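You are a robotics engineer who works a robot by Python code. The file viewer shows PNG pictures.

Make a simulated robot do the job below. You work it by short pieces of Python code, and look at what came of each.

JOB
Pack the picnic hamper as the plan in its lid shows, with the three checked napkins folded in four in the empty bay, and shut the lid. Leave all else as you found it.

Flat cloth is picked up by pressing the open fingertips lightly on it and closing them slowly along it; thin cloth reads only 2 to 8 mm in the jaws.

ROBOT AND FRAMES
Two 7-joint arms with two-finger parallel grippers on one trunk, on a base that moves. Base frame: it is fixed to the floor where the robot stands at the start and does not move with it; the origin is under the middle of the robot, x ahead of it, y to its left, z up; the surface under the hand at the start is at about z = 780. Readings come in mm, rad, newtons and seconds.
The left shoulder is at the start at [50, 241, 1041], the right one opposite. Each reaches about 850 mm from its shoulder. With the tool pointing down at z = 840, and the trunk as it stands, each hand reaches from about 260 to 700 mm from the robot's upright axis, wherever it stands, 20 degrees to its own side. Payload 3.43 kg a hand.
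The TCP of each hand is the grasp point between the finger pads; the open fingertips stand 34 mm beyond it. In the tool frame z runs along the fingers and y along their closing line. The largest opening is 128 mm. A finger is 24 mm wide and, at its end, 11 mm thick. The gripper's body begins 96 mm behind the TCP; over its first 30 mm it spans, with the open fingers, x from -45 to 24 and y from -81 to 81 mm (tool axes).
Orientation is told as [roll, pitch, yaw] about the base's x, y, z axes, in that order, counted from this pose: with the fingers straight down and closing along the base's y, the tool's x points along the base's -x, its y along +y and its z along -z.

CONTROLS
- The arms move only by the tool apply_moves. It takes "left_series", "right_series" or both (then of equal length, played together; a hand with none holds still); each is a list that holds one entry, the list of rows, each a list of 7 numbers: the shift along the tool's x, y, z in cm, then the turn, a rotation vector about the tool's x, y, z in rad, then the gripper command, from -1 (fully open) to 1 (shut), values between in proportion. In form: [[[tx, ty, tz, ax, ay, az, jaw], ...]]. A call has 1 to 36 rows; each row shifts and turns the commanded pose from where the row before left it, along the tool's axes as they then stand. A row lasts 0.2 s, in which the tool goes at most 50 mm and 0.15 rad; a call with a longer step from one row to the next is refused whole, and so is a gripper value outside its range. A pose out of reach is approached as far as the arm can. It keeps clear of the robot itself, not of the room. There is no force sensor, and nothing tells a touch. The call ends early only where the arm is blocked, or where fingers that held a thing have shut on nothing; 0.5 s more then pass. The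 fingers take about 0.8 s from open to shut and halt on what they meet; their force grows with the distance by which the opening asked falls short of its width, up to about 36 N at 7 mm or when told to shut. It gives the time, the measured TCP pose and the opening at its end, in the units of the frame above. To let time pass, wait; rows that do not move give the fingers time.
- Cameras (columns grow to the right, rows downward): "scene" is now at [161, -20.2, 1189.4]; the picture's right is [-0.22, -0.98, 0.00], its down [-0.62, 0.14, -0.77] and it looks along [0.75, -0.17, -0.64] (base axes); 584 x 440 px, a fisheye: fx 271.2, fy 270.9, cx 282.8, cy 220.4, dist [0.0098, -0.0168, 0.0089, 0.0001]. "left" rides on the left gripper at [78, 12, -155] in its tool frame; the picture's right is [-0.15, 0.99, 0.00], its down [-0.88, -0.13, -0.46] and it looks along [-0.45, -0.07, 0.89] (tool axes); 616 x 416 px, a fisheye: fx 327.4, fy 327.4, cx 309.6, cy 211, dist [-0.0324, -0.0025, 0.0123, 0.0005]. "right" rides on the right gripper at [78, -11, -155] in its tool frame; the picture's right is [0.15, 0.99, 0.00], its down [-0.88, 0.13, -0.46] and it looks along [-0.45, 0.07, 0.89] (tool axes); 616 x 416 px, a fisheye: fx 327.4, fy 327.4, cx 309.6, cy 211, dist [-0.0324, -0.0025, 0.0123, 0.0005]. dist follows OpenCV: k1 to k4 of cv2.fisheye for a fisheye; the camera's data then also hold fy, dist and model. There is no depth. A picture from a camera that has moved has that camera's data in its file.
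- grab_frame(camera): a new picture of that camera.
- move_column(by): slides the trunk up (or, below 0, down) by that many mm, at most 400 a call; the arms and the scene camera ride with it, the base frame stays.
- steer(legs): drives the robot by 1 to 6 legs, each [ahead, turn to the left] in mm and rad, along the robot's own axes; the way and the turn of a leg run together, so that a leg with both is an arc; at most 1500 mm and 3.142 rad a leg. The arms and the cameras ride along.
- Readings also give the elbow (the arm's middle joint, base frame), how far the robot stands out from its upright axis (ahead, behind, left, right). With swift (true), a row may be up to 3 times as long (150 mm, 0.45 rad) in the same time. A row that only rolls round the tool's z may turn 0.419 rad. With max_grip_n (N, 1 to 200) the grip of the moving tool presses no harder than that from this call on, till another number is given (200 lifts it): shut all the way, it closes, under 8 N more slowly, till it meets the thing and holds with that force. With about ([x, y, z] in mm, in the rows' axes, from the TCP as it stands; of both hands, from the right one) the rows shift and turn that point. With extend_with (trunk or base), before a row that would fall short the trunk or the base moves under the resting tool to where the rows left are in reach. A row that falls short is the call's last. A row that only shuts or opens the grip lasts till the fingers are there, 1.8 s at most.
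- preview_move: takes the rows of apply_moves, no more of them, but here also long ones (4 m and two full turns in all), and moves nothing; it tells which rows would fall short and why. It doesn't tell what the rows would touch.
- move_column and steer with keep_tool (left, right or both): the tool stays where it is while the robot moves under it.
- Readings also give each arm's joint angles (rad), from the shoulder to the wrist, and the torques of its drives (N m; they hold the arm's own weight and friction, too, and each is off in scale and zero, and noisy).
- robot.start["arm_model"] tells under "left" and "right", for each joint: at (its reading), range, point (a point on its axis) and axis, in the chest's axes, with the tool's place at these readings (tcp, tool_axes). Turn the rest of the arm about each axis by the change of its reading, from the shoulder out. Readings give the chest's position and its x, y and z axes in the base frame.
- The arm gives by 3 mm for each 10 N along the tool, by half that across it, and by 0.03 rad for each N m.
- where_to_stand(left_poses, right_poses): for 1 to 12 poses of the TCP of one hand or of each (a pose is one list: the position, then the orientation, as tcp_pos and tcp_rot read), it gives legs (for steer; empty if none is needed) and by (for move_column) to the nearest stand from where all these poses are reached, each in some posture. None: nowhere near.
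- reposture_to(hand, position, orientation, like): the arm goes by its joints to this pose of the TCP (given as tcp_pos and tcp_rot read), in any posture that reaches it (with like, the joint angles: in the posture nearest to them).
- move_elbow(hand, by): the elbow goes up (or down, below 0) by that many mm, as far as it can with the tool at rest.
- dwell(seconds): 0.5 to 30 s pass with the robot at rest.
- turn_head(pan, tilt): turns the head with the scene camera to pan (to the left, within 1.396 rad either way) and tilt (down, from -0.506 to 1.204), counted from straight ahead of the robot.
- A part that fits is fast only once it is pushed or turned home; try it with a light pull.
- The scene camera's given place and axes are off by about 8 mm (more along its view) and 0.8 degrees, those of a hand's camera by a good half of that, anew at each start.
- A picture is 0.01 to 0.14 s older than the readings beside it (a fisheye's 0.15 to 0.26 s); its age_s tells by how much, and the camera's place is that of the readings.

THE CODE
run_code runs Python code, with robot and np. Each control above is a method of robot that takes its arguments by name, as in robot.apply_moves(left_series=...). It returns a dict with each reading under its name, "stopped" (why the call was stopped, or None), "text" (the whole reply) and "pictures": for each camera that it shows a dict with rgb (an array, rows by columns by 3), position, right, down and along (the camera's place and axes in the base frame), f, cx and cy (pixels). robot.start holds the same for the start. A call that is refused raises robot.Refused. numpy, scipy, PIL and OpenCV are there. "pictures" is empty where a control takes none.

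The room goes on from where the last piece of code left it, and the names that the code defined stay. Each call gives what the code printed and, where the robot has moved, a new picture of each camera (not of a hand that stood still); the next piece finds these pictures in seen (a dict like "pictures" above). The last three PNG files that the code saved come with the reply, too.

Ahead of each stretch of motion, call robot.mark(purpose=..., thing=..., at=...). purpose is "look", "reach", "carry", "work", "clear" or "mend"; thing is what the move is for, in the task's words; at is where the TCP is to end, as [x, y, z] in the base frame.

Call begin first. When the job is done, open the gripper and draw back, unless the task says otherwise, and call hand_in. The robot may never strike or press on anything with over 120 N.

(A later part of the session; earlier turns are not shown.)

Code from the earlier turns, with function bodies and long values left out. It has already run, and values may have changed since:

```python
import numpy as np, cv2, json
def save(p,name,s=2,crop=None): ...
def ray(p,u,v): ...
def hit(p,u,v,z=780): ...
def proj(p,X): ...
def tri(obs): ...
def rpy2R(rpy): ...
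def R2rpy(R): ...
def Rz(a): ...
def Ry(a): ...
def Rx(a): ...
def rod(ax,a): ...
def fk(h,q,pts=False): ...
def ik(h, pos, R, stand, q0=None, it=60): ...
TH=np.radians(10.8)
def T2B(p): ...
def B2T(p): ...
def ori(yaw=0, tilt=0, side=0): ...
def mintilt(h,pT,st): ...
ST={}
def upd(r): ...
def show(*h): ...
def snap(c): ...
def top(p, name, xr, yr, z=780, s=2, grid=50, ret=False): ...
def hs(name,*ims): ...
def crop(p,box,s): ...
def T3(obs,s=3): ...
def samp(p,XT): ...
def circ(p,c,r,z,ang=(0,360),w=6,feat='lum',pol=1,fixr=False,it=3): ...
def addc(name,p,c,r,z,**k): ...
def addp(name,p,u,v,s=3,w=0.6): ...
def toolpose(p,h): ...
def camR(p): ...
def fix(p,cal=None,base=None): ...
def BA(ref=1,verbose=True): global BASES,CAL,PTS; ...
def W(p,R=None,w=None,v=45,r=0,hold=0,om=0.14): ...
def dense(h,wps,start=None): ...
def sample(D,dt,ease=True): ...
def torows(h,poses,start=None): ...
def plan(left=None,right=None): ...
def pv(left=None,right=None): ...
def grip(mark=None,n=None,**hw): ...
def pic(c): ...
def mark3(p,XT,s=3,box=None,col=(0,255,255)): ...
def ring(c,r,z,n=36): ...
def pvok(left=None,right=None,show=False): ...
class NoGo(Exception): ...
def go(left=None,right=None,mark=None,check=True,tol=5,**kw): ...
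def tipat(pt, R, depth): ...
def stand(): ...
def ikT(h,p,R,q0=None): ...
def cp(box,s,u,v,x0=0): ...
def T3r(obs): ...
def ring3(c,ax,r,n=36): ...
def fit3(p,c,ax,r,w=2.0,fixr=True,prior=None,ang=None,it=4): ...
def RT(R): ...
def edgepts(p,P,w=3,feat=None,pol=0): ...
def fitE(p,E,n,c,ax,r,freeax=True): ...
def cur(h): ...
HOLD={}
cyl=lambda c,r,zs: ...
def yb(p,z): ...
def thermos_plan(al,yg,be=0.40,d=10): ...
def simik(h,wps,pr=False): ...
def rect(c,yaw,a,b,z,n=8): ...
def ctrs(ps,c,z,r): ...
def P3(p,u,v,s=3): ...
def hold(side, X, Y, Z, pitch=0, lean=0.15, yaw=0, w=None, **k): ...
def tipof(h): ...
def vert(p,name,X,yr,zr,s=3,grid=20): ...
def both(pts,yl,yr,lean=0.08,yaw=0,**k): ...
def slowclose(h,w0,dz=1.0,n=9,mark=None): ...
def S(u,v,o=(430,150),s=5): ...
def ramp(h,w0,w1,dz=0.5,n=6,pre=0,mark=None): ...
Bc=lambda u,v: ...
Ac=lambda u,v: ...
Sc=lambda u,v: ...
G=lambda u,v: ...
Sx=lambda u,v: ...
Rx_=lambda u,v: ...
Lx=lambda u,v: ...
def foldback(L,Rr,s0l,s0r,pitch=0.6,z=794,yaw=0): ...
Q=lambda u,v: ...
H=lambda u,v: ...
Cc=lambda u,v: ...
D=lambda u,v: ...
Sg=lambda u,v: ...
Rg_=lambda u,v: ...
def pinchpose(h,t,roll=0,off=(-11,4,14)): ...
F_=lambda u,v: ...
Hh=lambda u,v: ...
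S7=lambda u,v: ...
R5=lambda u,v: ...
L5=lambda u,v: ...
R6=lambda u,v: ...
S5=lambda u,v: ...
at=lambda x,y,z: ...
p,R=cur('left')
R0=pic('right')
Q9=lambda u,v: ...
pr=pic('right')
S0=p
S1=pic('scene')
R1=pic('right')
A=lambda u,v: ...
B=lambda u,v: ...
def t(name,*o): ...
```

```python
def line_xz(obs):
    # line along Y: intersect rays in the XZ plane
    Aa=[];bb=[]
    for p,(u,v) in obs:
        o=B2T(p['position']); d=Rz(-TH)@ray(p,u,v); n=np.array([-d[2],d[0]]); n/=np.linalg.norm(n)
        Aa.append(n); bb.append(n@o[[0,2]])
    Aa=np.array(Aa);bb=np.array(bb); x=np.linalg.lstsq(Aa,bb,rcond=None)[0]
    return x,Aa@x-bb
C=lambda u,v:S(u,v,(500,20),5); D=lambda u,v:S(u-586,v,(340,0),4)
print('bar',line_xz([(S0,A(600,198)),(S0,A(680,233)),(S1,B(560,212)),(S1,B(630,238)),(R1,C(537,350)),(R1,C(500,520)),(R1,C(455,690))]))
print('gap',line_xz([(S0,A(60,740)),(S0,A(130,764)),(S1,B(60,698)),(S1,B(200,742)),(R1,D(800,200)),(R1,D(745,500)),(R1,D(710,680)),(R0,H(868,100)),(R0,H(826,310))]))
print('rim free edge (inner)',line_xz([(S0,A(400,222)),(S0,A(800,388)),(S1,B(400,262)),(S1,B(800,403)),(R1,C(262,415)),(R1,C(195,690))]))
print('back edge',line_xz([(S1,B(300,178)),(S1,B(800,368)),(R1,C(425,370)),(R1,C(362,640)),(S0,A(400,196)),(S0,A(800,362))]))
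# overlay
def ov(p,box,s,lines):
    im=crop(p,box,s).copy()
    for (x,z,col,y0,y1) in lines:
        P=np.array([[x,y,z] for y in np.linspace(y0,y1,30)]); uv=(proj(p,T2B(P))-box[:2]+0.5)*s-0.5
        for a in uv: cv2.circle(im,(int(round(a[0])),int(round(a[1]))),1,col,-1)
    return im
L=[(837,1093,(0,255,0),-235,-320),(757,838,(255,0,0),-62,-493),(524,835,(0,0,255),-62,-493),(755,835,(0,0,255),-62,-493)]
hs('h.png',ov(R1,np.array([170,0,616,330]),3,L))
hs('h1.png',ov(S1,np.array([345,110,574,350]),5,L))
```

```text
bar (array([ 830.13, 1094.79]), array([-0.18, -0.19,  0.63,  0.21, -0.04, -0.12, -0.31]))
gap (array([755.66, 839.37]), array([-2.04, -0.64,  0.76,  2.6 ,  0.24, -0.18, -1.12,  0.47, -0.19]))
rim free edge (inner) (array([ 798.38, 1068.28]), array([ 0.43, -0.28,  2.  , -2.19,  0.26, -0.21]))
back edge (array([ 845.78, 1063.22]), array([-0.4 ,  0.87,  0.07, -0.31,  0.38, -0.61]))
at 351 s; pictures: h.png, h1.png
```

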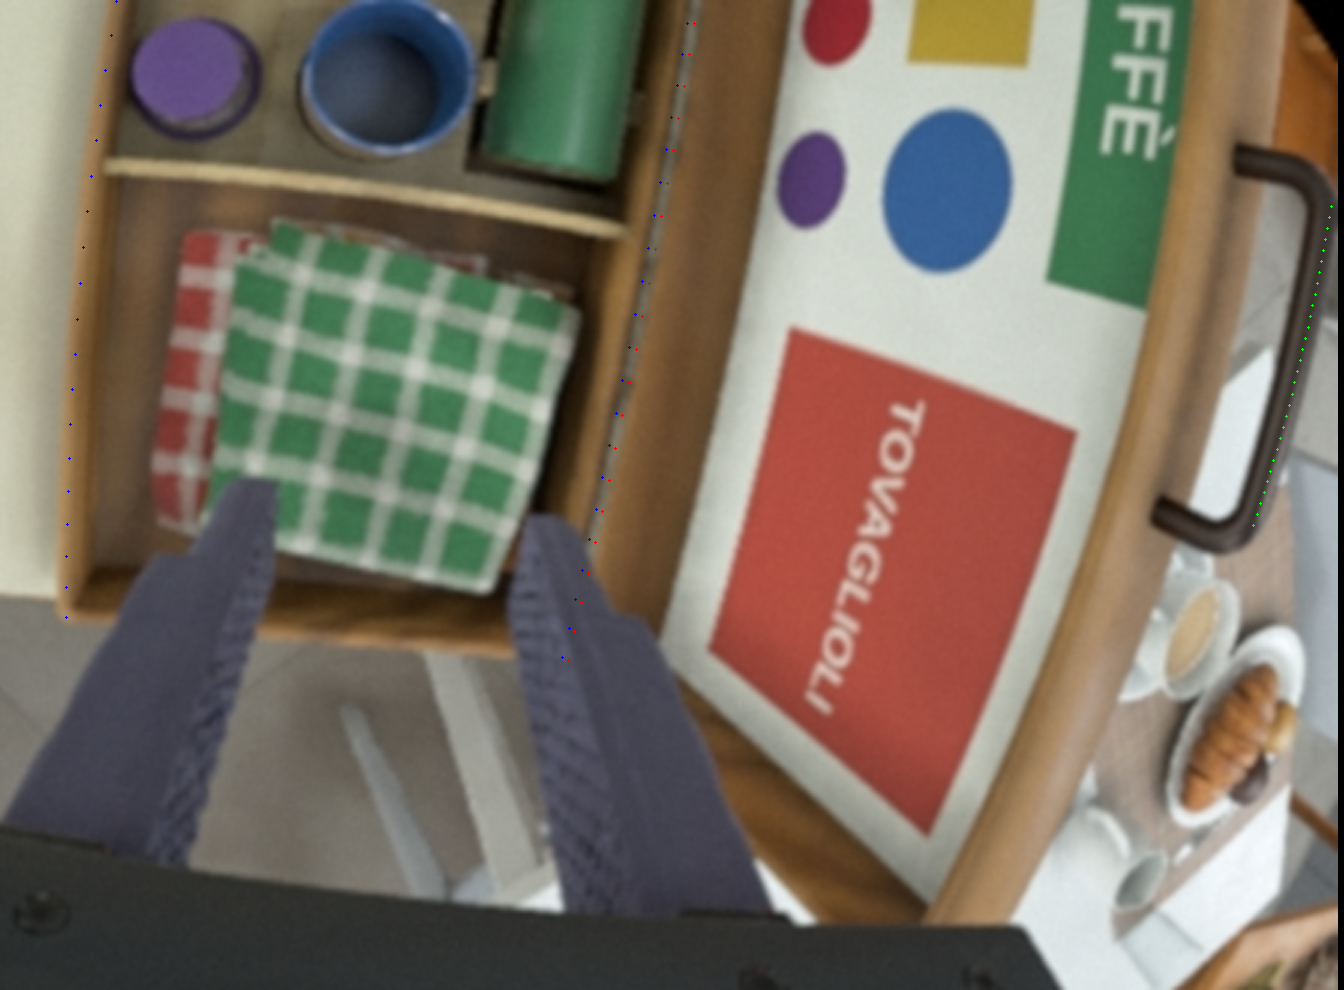

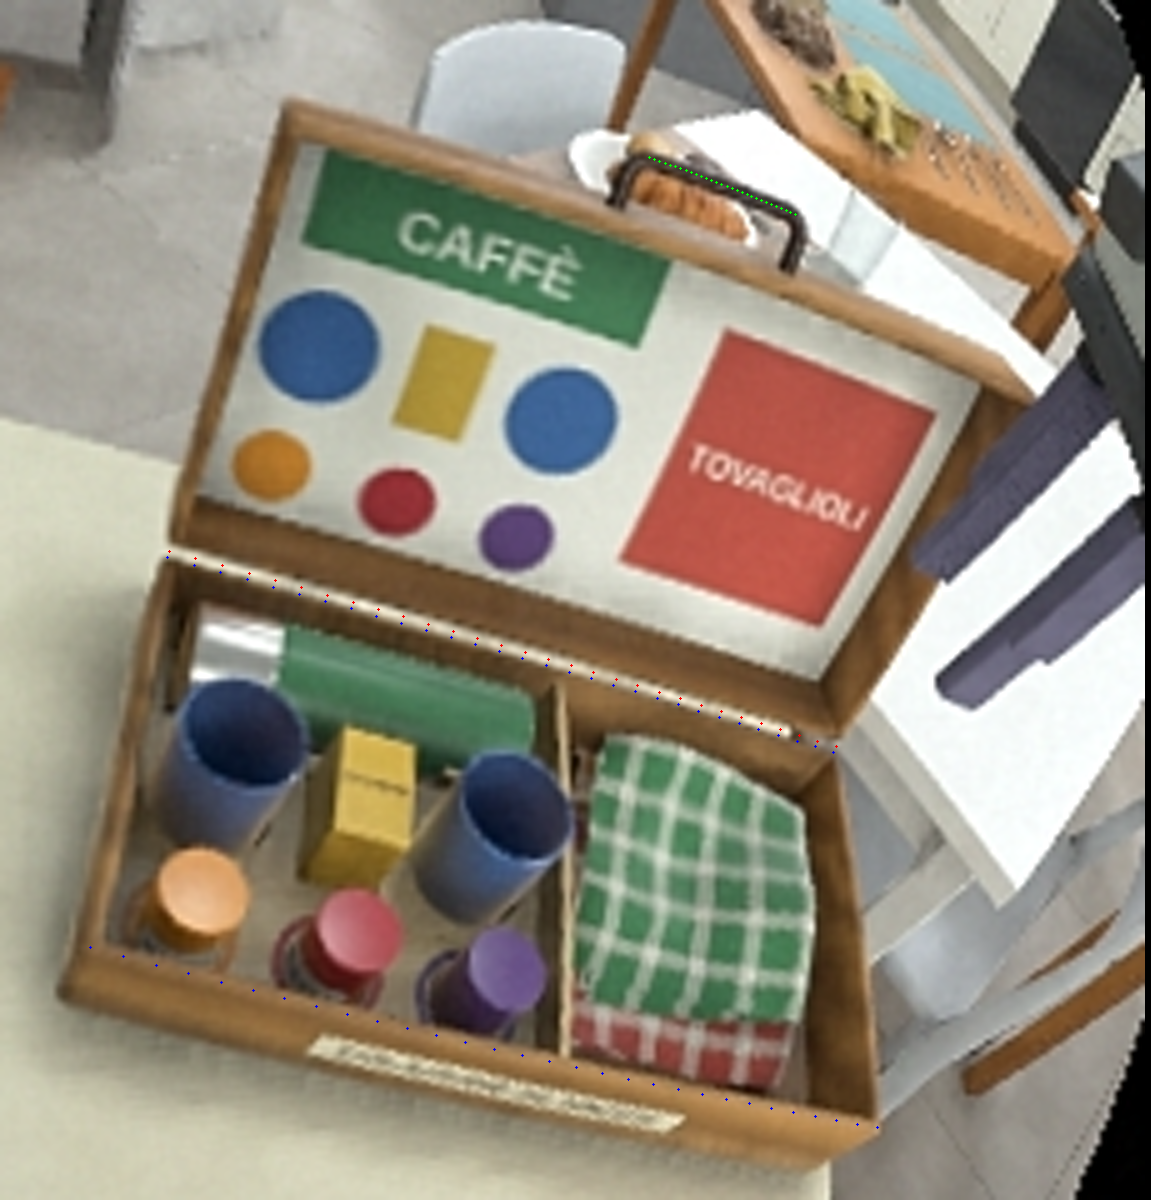

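```python
BAR=np.array([833.,1094.]); HG=np.array([756.,837.]); YB=-280
def barhold(x,z,pitch=0.4,d=12,**k):
    return hold(-1,x+d*np.sin(pitch),YB,z-d*np.cos(pitch),pitch=pitch,lean=0,**k)
def arc(a,bar=None):
    b=(BAR if bar is None else bar)-HG; c,s=np.cos(np.radians(a)),np.sin(np.radians(a))
    return HG+np.array([c*b[0]-s*b[1],s*b[0]+c*b[1]])
HOLD['right']=False
pre=[hold(-1,715,-335,1122,pitch=0.26,lean=0.02,w=36,r=40),barhold(*BAR,d=-28,w=26)]
full=pre+[barhold(*BAR)]+[barhold(*arc(a),pitch=0.4-0.1*a/102) for a in np.linspace(0,102,13)[1:]]
print(arc(102)); print(simik('right',full)); print(pvok(right=full,show=True))
```

```text
[488.61 858.88]
(np.float64(0.1), array([0.79, 1.09, 0.28, 0.03, 0.6 , 0.43, 1.93]))
preview 18 rows: every row is in reach
True
at 351 s; pictures: scene
```

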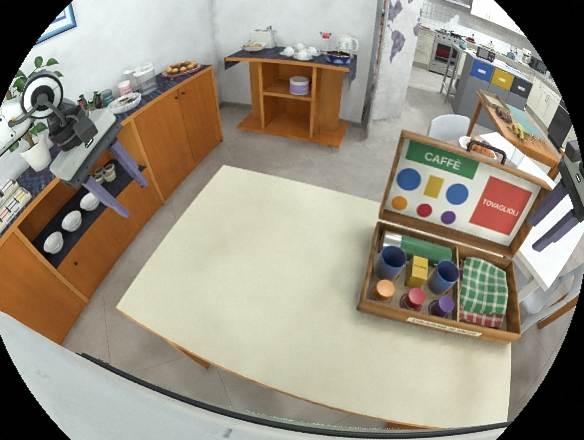

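```python
full=pre+[barhold(*BAR)]+[barhold(*arc(a),pitch=0.4-0.18*a/102) for a in np.linspace(0,102,13)[1:]]
print(simik('right',full,True))
go(right=pre,mark=('reach','hamper lid handle')); show('right')
R2=pic('right'); S2=pic('scene'); save(R2,'rc.png',2)
hs('h1.png',crop(S2,(420,70,584,220),6))
```

```text
[ 646.38 -365.46 1093.86] [ 2.12  1.19 -1.92  1.62 -1.41  1.58 -1.01] 0.0 [ 352.08 -518.37 1276.32]
[ 675.24 -351.11 1123.25] [ 2.14  1.09 -1.9   1.53 -1.41  1.58 -1.01] 0.0 [ 370.65 -501.24 1292.44]
[ 707.19 -334.87 1147.55] [ 2.14  0.99 -1.88  1.42 -1.42  1.55 -1.02] 0.0 [ 390.13 -479.93 1307.02]
[ 745.   -314.66 1153.44] [ 2.1   0.88 -1.88  1.3  -1.43  1.49 -1.03] 0.0 [ 412.29 -454.28 1314.24]
[ 783.31 -293.86 1152.04] [ 2.05  0.77 -1.87  1.16 -1.45  1.42 -1.05] 0.0 [ 434.14 -425.47 1315.87]
[ 814.52 -280.   1137.71] [ 1.99  0.68 -1.88  1.04 -1.47  1.35 -1.08] 0.0 [ 451.49 -401.6  1309.29]
[ 806.72 -280.   1118.26] [ 1.97  0.72 -1.89  1.12 -1.48  1.32 -1.03] 0.0 [ 448.11 -411.58 1302.89]
[ 763.68 -280.   1124.55] [ 2.04  0.83 -1.9   1.35 -1.5   1.37 -0.92] 0.1 [ 425.69 -441.3  1308.34]
[ 720.19 -280.   1123.75] [ 2.1   0.93 -1.91  1.55 -1.51  1.41 -0.83] 0.0 [ 404.05 -466.33 1307.68]
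[ 677.4  -280.   1115.85] [ 2.14  1.03 -1.92  1.74 -1.52  1.44 -0.73] 0.0 [ 383.6  -487.66 1301.92]
[ 636.45 -280.   1101.06] [ 2.16  1.12 -1.93  1.91 -1.53  1.46 -0.65] 0.0 [ 364.69 -505.61 1292.13]
[ 598.43 -280.   1079.77] [ 2.17  1.2  -1.95  2.07 -1.56  1.47 -0.57] 0.0 [ 347.54 -520.32 1279.48]
[ 564.75 -280.   1052.13] [ 2.15  1.27 -1.97  2.2  -1.61  1.46 -0.5 ] 0.0 [ 332.64 -531.75 1265.25]
[ 536.09 -280.   1019.34] [ 2.11  1.33 -2.02  2.32 -1.68  1.42 -0.44] 0.0 [ 320.57 -539.93 1251.12]
[ 513.17 -280.    982.34] [ 2.04  1.37 -2.08  2.39 -1.79  1.37 -0.38] 0.0 [ 312.79 -544.75 1238.79]
[ 496.57 -280.    942.13] [ 1.95  1.39 -2.15  2.43 -1.92  1.3  -0.33] 0.0 [ 311.85 -545.85 1229.51]
[ 486.7  -280.    899.77] [ 1.85  1.36 -2.23  2.41 -2.06  1.2  -0.26] 0.0 [ 320.32 -542.51 1222.85]
[ 483.81 -280.    880.35] [ 1.8   1.33 -2.26  2.39 -2.11  1.16 -0.23] 0.0 [ 326.95 -539.52 1219.91]
(np.float64(0.1), array([0.8 , 1.09, 0.31, 0.09, 0.75, 0.43, 1.93]))
right at [ 808.69 -279.28 1152.5 ] err [-0.16  0.72  1.39] rot err [0.  0.  0.3] w 27.7 q [ 2.01  0.69 -1.85  1.05 -1.47  1.39 -1.08] t 353.0
right T [ 808.69 -279.28 1152.5 ] z [ 0.39  0.   -0.92] y [0.92 0.   0.39] w 27.7 q [2.007, 0.689, -1.85, 1.051, -1.471, 1.388, -1.077] elb [ 448.4  -403.16 1313.  ]
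stop None t 353.0 robot [108.7, -8.8, 0.343] chest [108.9, -9.1, 1212.3]
at 353 s; pictures: scene, right, rc.png, h1.png
```

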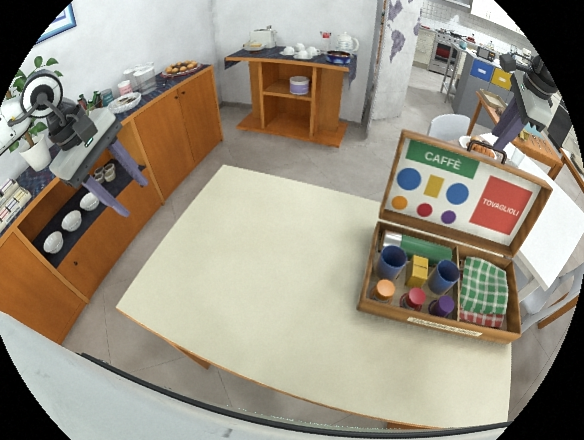

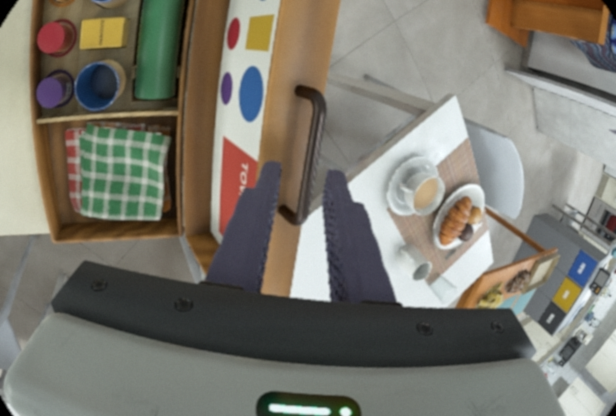

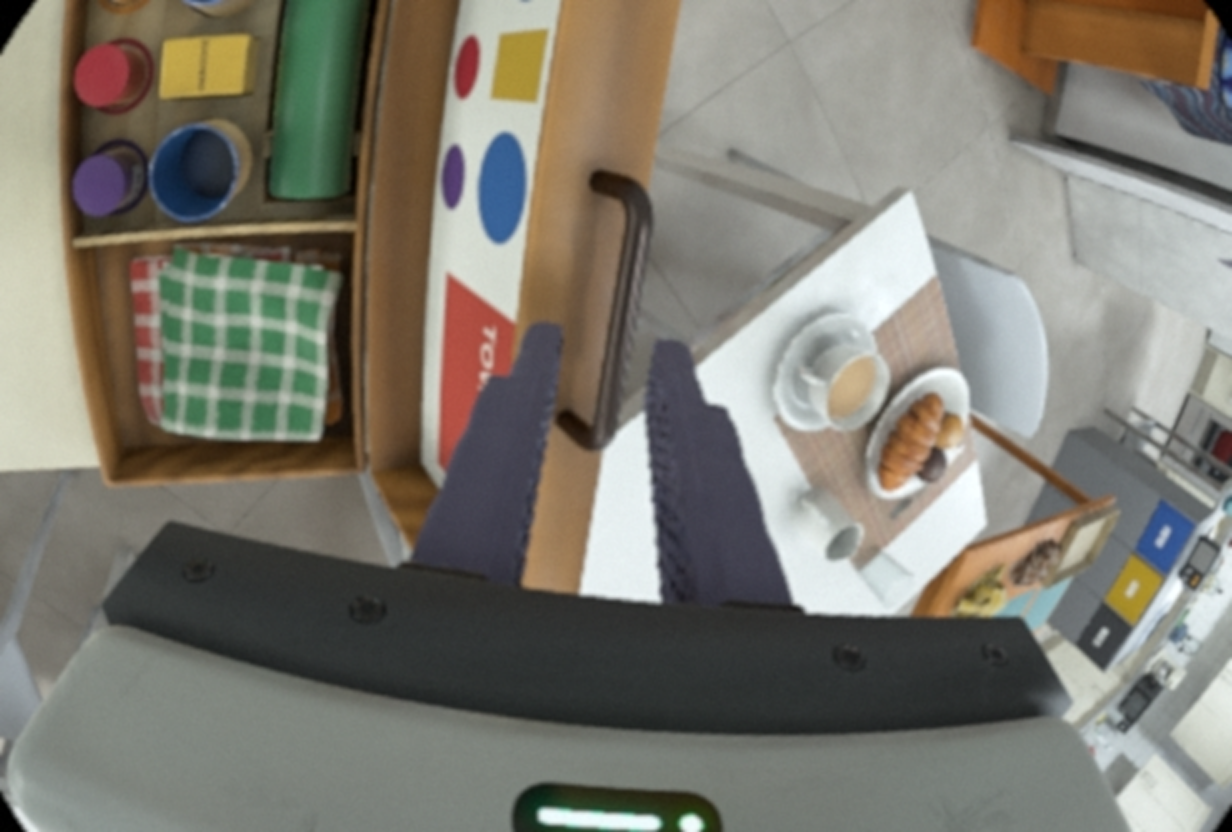

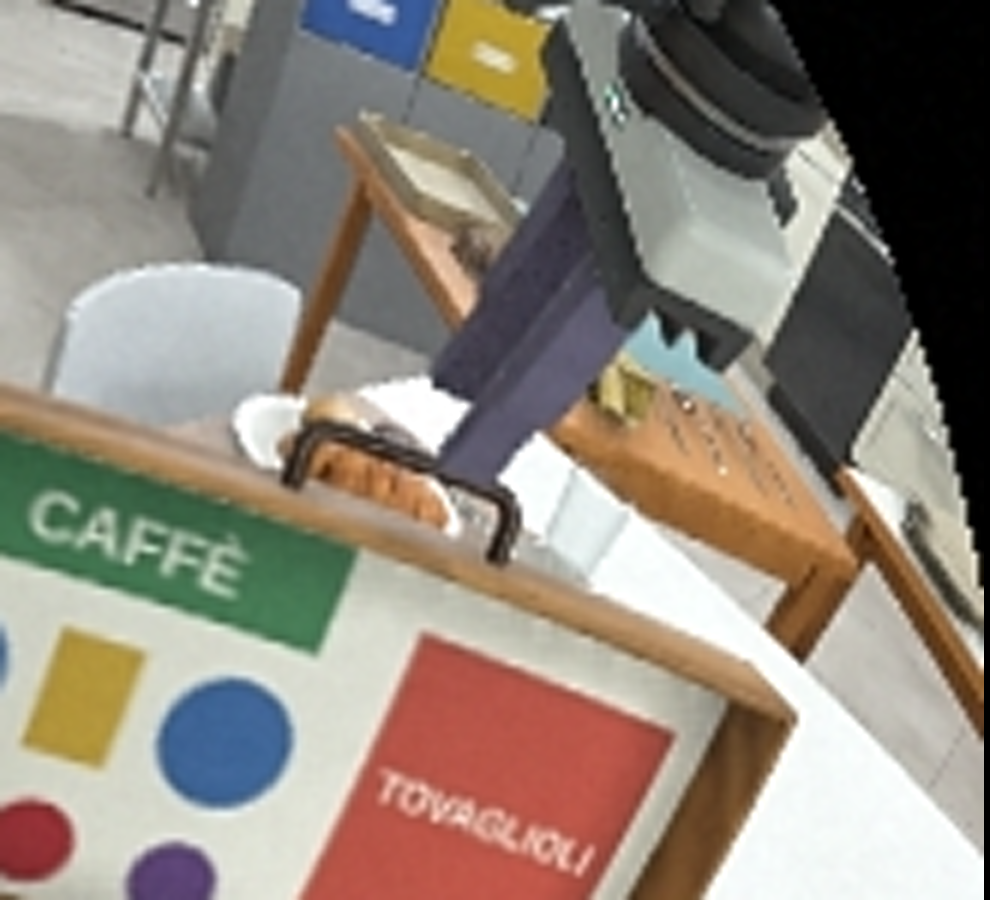

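```python
o=[(S0,A(600,198)),(S0,A(680,233)),(S1,B(560,212)),(S1,B(630,238)),(R1,C(537,350)),(R1,C(500,520)),(R1,C(455,690)),(R2,H(636,250)),(R2,H(621,330)),(R2,H(607,400))]
print('bar',line_xz(o)); print('hand only',line_xz(o[4:]))
t('footL',(R2,H(600,181)),(R1,H(1168,107)),(S1,B(468,243)))
t('footR',(R2,H(566,419)),(R1,H(1116,342)),(S1,B(675,322)))
print('gap',line_xz([(S0,A(60,740)),(S0,A(130,764)),(S1,B(60,698)),(S1,B(200,742)),(R1,D(800,200)),(R1,D(745,500)),(R0,H(868,100)),(R0,H(826,310)),(R2,H(367,250)),(R2,H(364,400))]))
L=[(833,1094,(0,255,0),-235,-320),(756,837,(255,0,0),-62,-493)]
hs('h.png',ov(R2,np.array([150,0,400,270]),4,L))
```

```text
bar (array([ 839.79, 1090.66]), array([-1.86, -1.87,  0.76,  0.32,  1.47,  1.39,  1.19, -1.29, -0.73,  0.18]))
hand only (array([ 841.9 , 1087.79]), array([ 0.13,  0.04, -0.16, -0.69, -0.12,  0.8 ]))
footL [ 834.3 -227.8 1064.5] [1.  1.4 0.9]
footR [ 834.3 -328.6 1064.8] [0.4 0.7 0.5]
gap (array([759.27, 835.  ]), array([-3.24, -1.83,  0.27,  2.12,  2.03,  1.61,  1.59,  0.92, -2.67, -1.51]))
at 353 s; pictures: h.png
```

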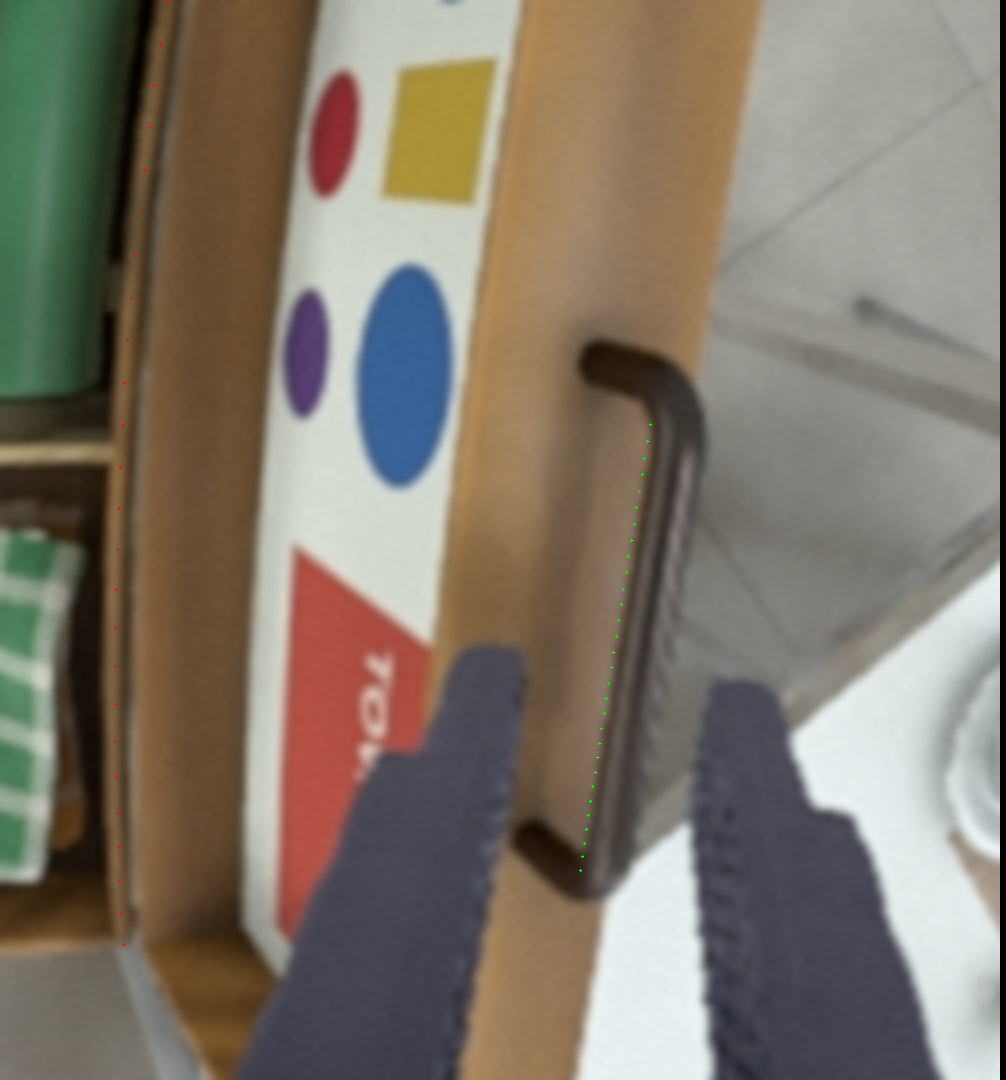

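```python
BAR=np.array([840.,1090.]); HG=np.array([758.,836.])
go(right=[barhold(*BAR,d=12,w=26,v=25)],mark=('reach','hamper lid handle'))
R3=pic('right'); tq0=np.array(ST['right_joint torques'])
grip(right=0,n=20,mark=('reach','hamper lid handle')); show('right')
R4=pic('right'); S4=pic('scene')
print(tq0,ST['right_joint torques'])
hs('h.png',crop(R3,(220,40,400,280),3),crop(R4,(220,40,400,280),3))
hs('h1.png',crop(S4,(420,70,584,220),6))
```

```text
right at [ 830.68 -279.81 1110.1 ] err [-0.75  0.19 -0.16] rot err [ 0.1  0.  -0.2] w 27.3 q [ 1.91  0.65 -1.85  0.97 -1.48  1.31 -1.1 ] t 353.8
right grip 9.8 [ 829.47 -279.78 1109.4 ] None
right T [ 829.47 -279.78 1109.4 ] z [ 0.39  0.   -0.92] y [ 0.92 -0.01  0.39] w 9.8 q [1.913, 0.658, -1.852, 0.979, -1.485, 1.304, -1.094] elb [ 461.45 -393.44 1293.  ]
stop None t 355.3 robot [108.7, -8.8, 0.343] chest [108.8, -8.8, 1212.3]
[16.62 -1.86  4.58 -0.48 -0.22 -0.31  0.04] [18.2, -1.34, 5.4, -1.9, -0.73, -0.94, -0.1]
at 355 s; pictures: scene, right, h.png, h1.png
```

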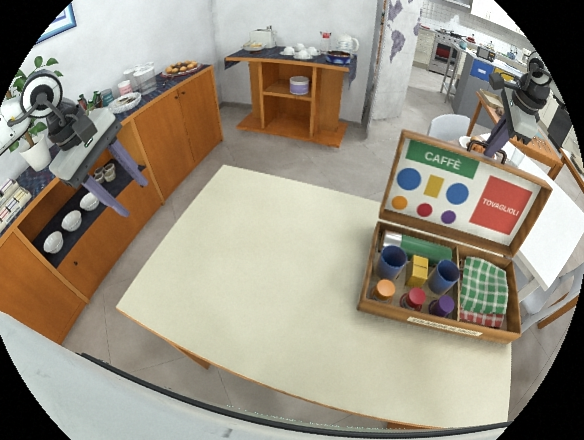

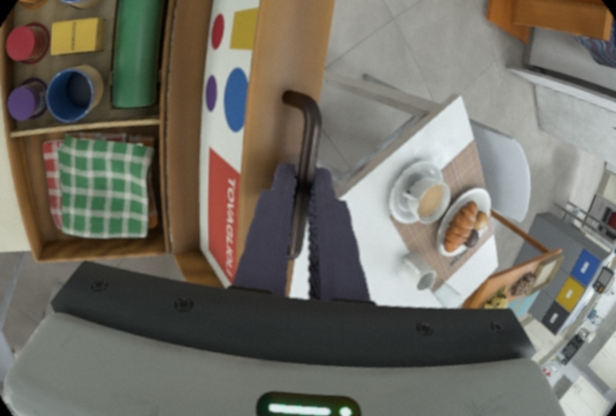

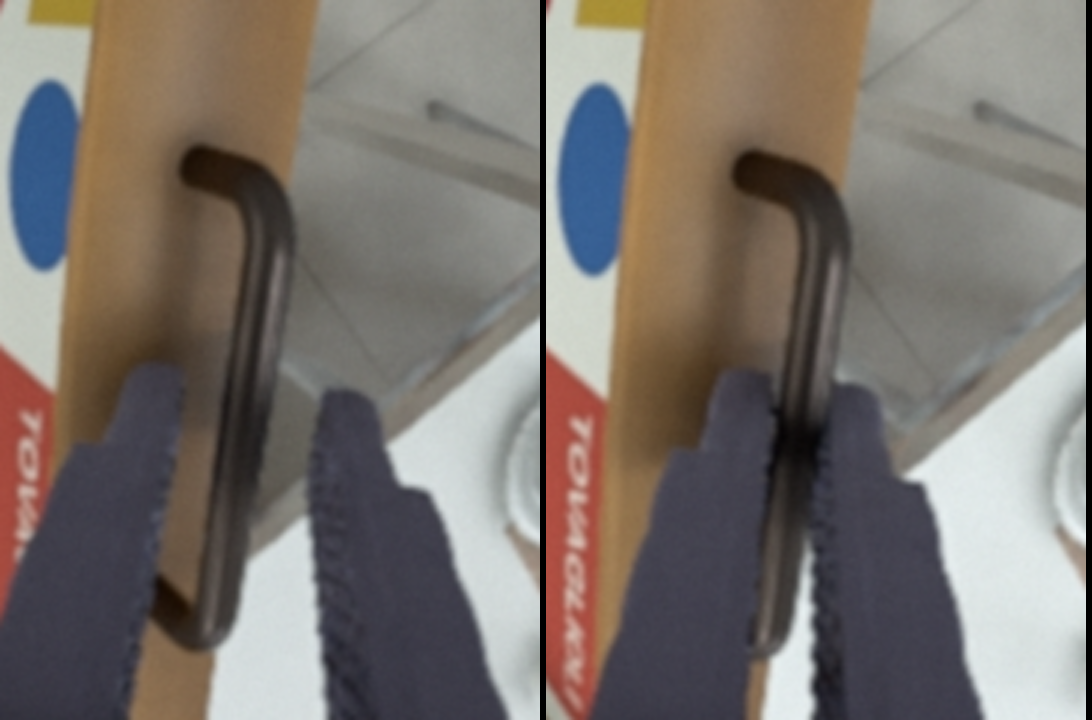

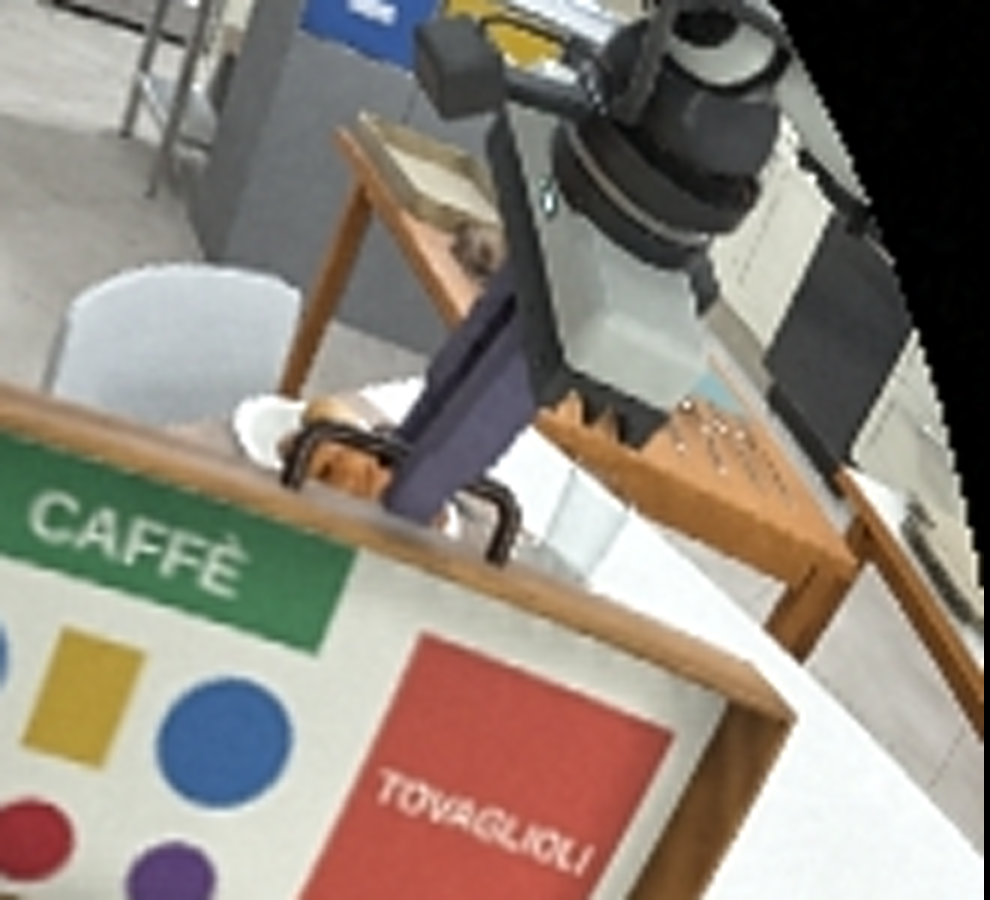

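```python
BAR=np.array([838.5,1089.5]); HG=np.array([758.,836.])
pa=lambda a:0.4-0.15*min(a,80)/80
HOLD['right']=True
wp=[barhold(*arc(a),pitch=pa(a),v=(18 if a<=8 else 28),r=8) for a in np.arange(4,73,4)]
wp[-1]['r']=0
go(right=wp,mark=('work','hamper lid')); show('right'); print(ST['right_joint torques'])
R5=pic('right'); S5=pic('scene')
save(R5,'rc.png',2)
hs('h1.png',crop(S4,(340,120,584,360),3),crop(S5,(340,120,584,360),3))
```

```text
right at [ 535.37 -279.16 1011.1 ] err [-0.65  0.84 -1.03] rot err [-0.1 -0.2  0.3] w 9.8 q [ 2.05  1.34 -1.98  2.32 -1.7   1.42 -0.44] t 358.5
right T [ 535.37 -279.16 1011.1 ] z [ 0.27 -0.   -0.96] y [0.96 0.01 0.27] w 9.8 q [2.049, 1.335, -1.984, 2.316, -1.7, 1.421, -0.438] elb [ 322.53 -540.   1246.  ]
stop None t 358.5 robot [108.7, -8.8, 0.343] chest [109.2, -8.9, 1211.9]
[8.06, -4.31, 5.5, -0.37, -0.06, 0.14, 0.09]
at 358 s; pictures: scene, right, rc.png, h1.png
```

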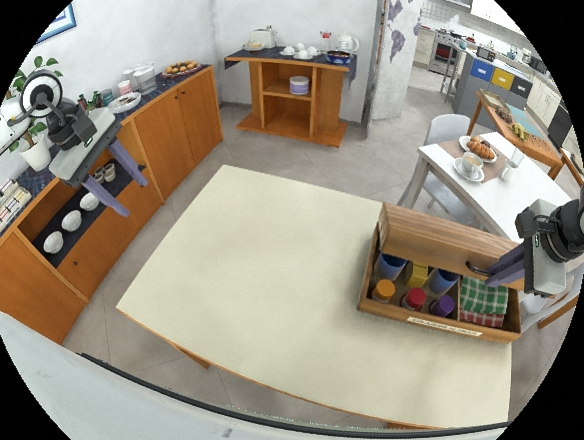

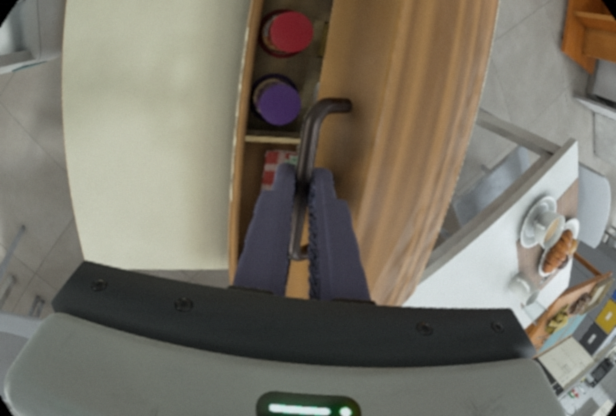

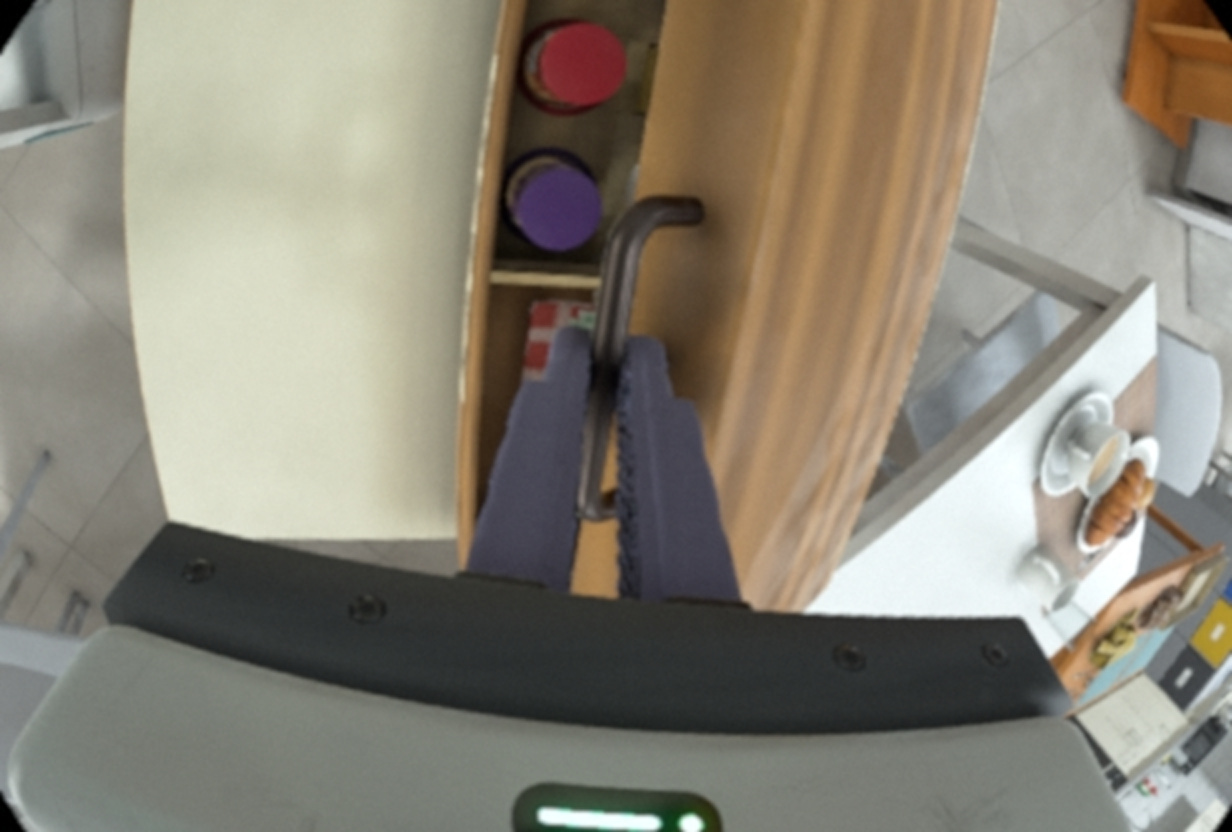

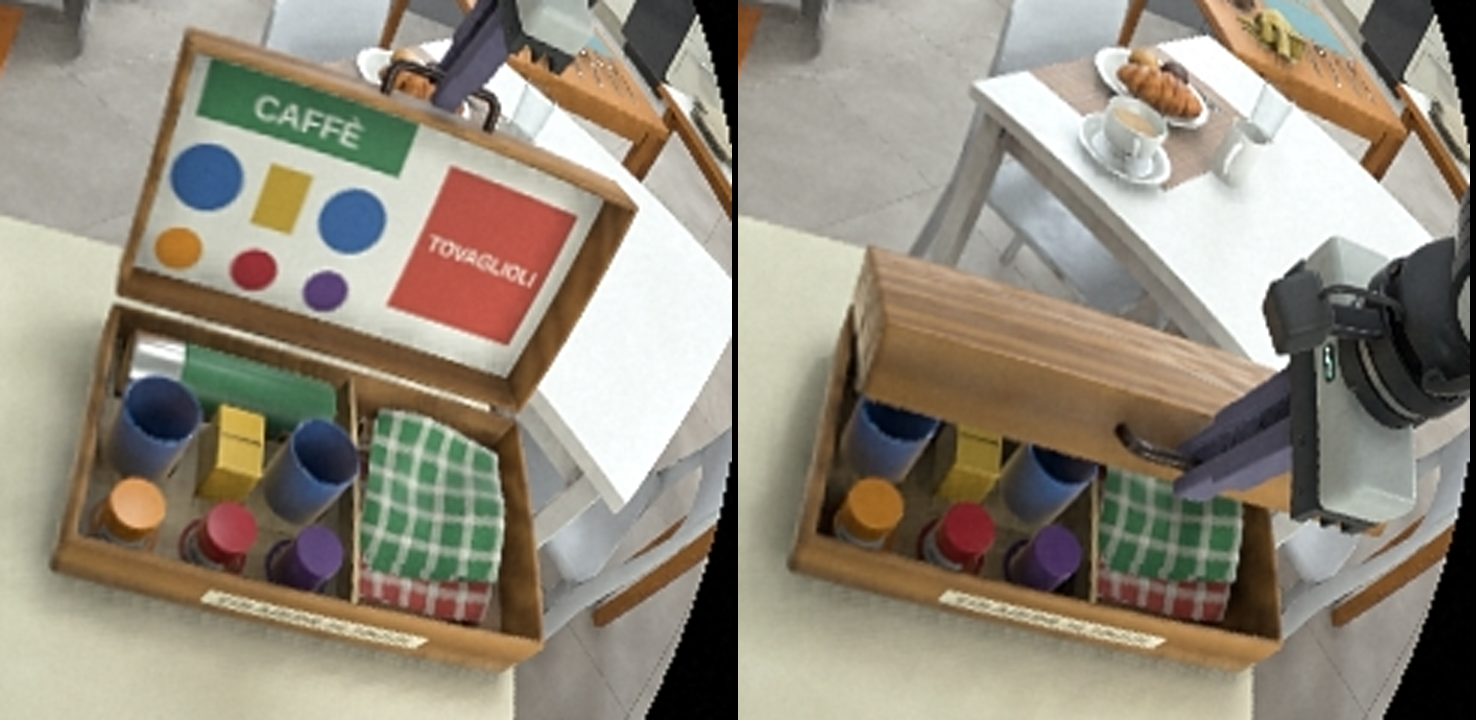

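```python
pb=lambda a:pa(a)+(0.04*(a-86)/16 if a>86 else 0)
wp=[barhold(*arc(a),pitch=pb(a),v=(24 if a<=90 else 12),r=6) for a in [76,80,84,88,92,96,99,102.3]]
wp[-1]['r']=0
try:
    go(right=wp,mark=('work','hamper lid'),tol=6)
except NoGo as e: print('NoGo',e)
show('right'); print(ST['right_joint torques'])
R6=pic('right'); S6=pic('scene')
save(R6,'rc.png',2)
hs('h1.png',crop(S6,(340,190,584,380),5))
```

```text
right at [ 487.24 -279.04  883.4 ] err [0.38 0.96 1.67] rot err [ 0.  -0.1  0.3] w 9.8 q [ 1.7   1.37 -2.17  2.43 -2.23  1.18 -0.2 ] t 360.7
right T [ 487.24 -279.04  883.4 ] z [ 0.29  0.   -0.96] y [0.96 0.01 0.29] w 9.8 q [1.695, 1.37, -2.166, 2.431, -2.229, 1.175, -0.199] elb [ 317.66 -544.16 1211.  ]
stop None t 360.7 robot [108.7, -8.8, 0.343] chest [108.7, -8.7, 1212.1]
[5.96, -1.06, 3.56, 1.45, 0.24, 0.15, 0.26]
at 361 s; pictures: scene, right, rc.png, h1.png
```

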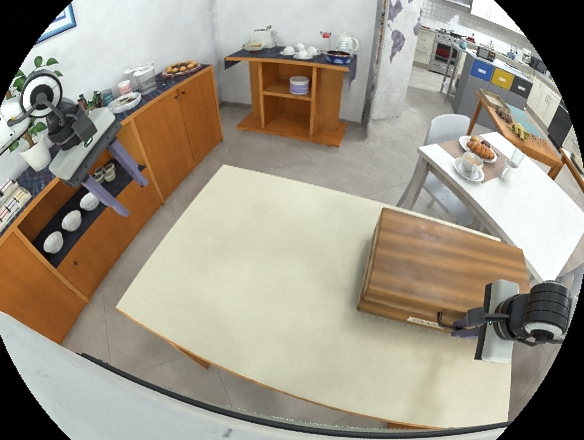

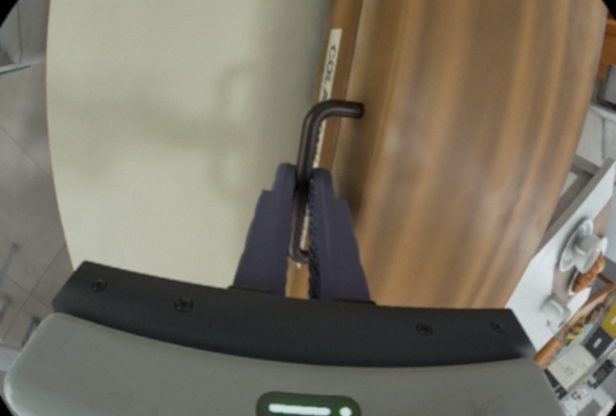

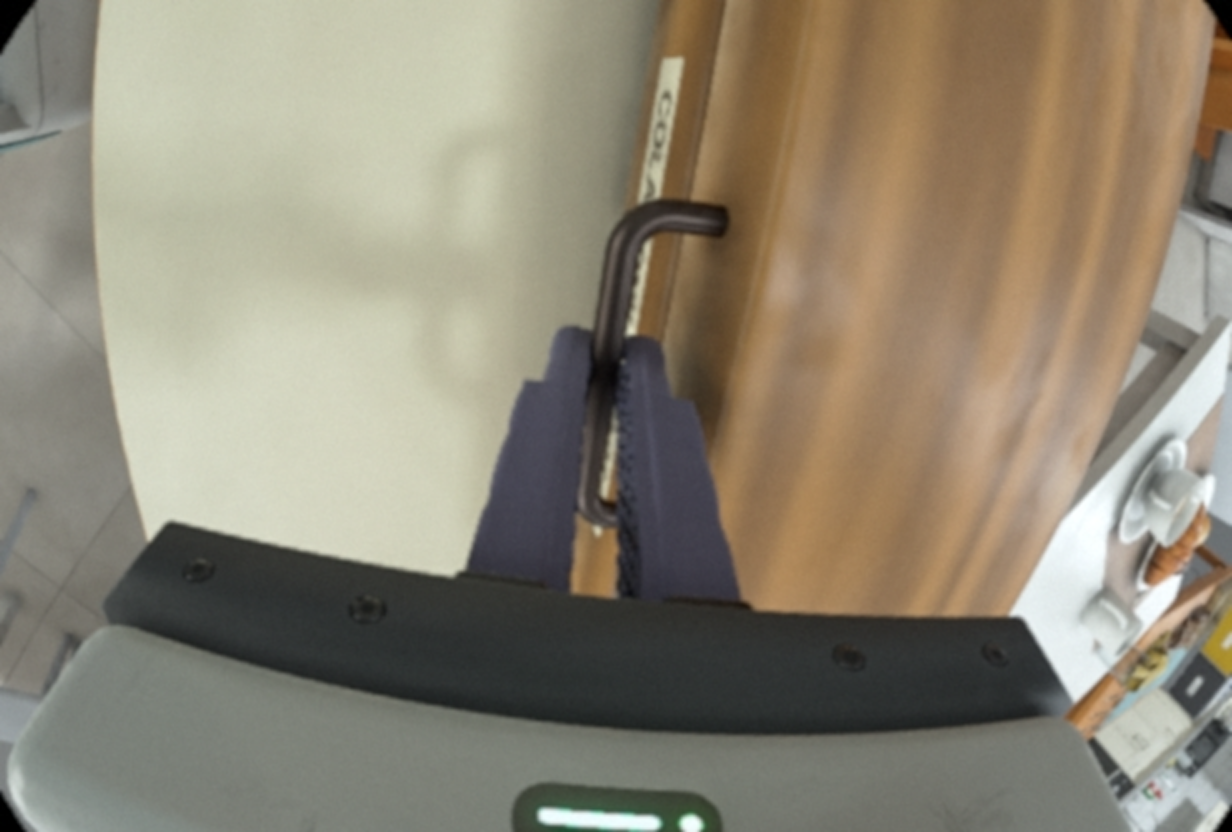

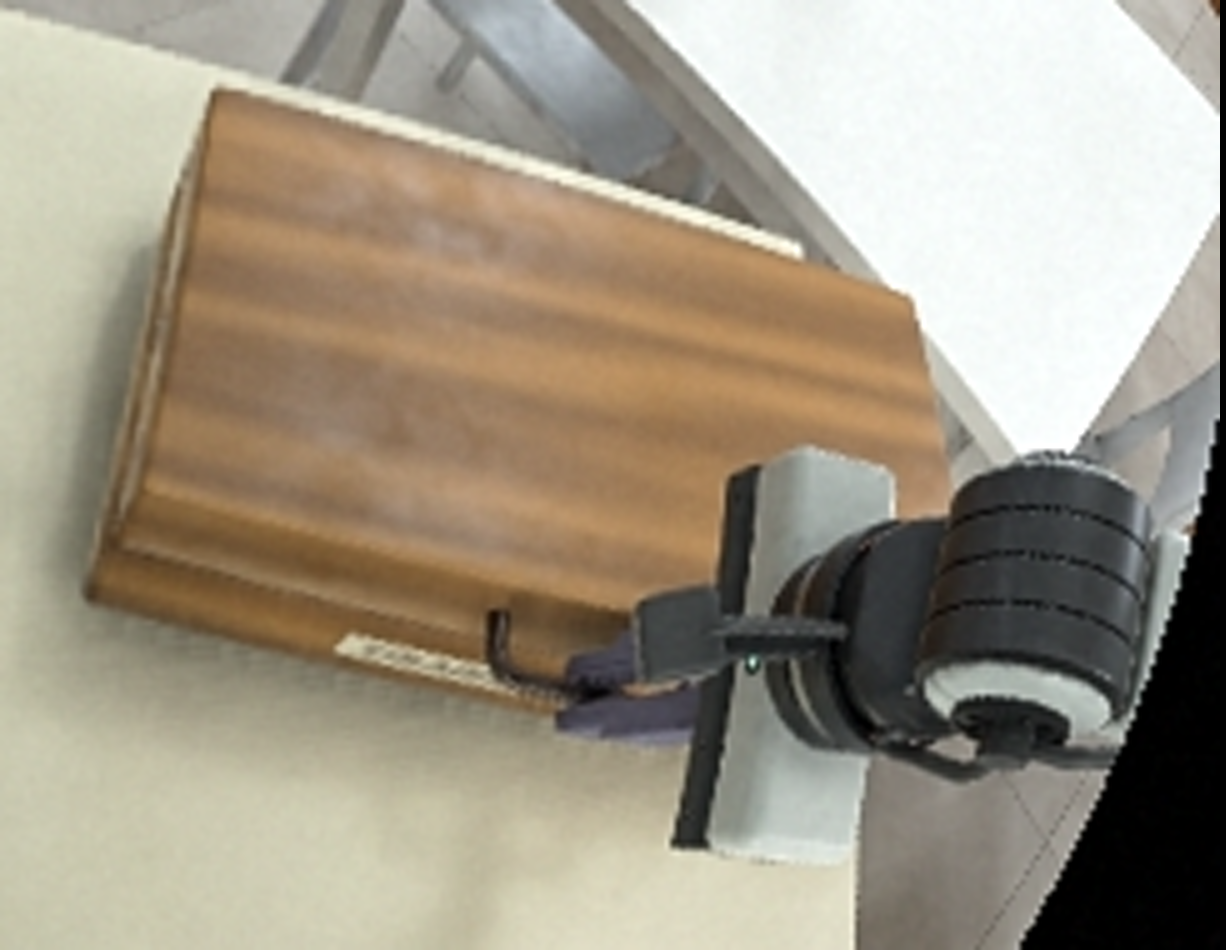

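```python
z0=cur('right')[0] if False else B2T(ST['right_tcp_pos'])
try:
    go(right=[barhold(*arc(103.1),pitch=pb(102.3),v=6)],mark=('work','hamper lid'),tol=8)
except NoGo as e: print('NoGo',e)
print(z0,B2T(ST['right_tcp_pos']),ST['right_joint torques'])
R7=pic('right'); S7=pic('scene')
hs('h.png',crop(R6,(280,0,400,200),5),crop(R7,(280,0,400,200),5))
hs('h1.png',crop(S6,(350,260,450,340),7),crop(S7,(350,260,450,340),7))
```

```text
right at [ 486.54 -280.    878.03] err [0. 0. 0.] rot err [0. 0. 0.] w 9.8 q [ 1.69  1.37 -2.16  2.43 -2.23  1.17 -0.2 ] t 361.2
[ 487.24 -279.04  883.4 ] [ 487.34 -279.06  883.3 ] [2.54, 0.04, 0.31, 0.77, 1.08, 0.38, 0.35]
at 361 s; pictures: scene, h.png, h1.png
```

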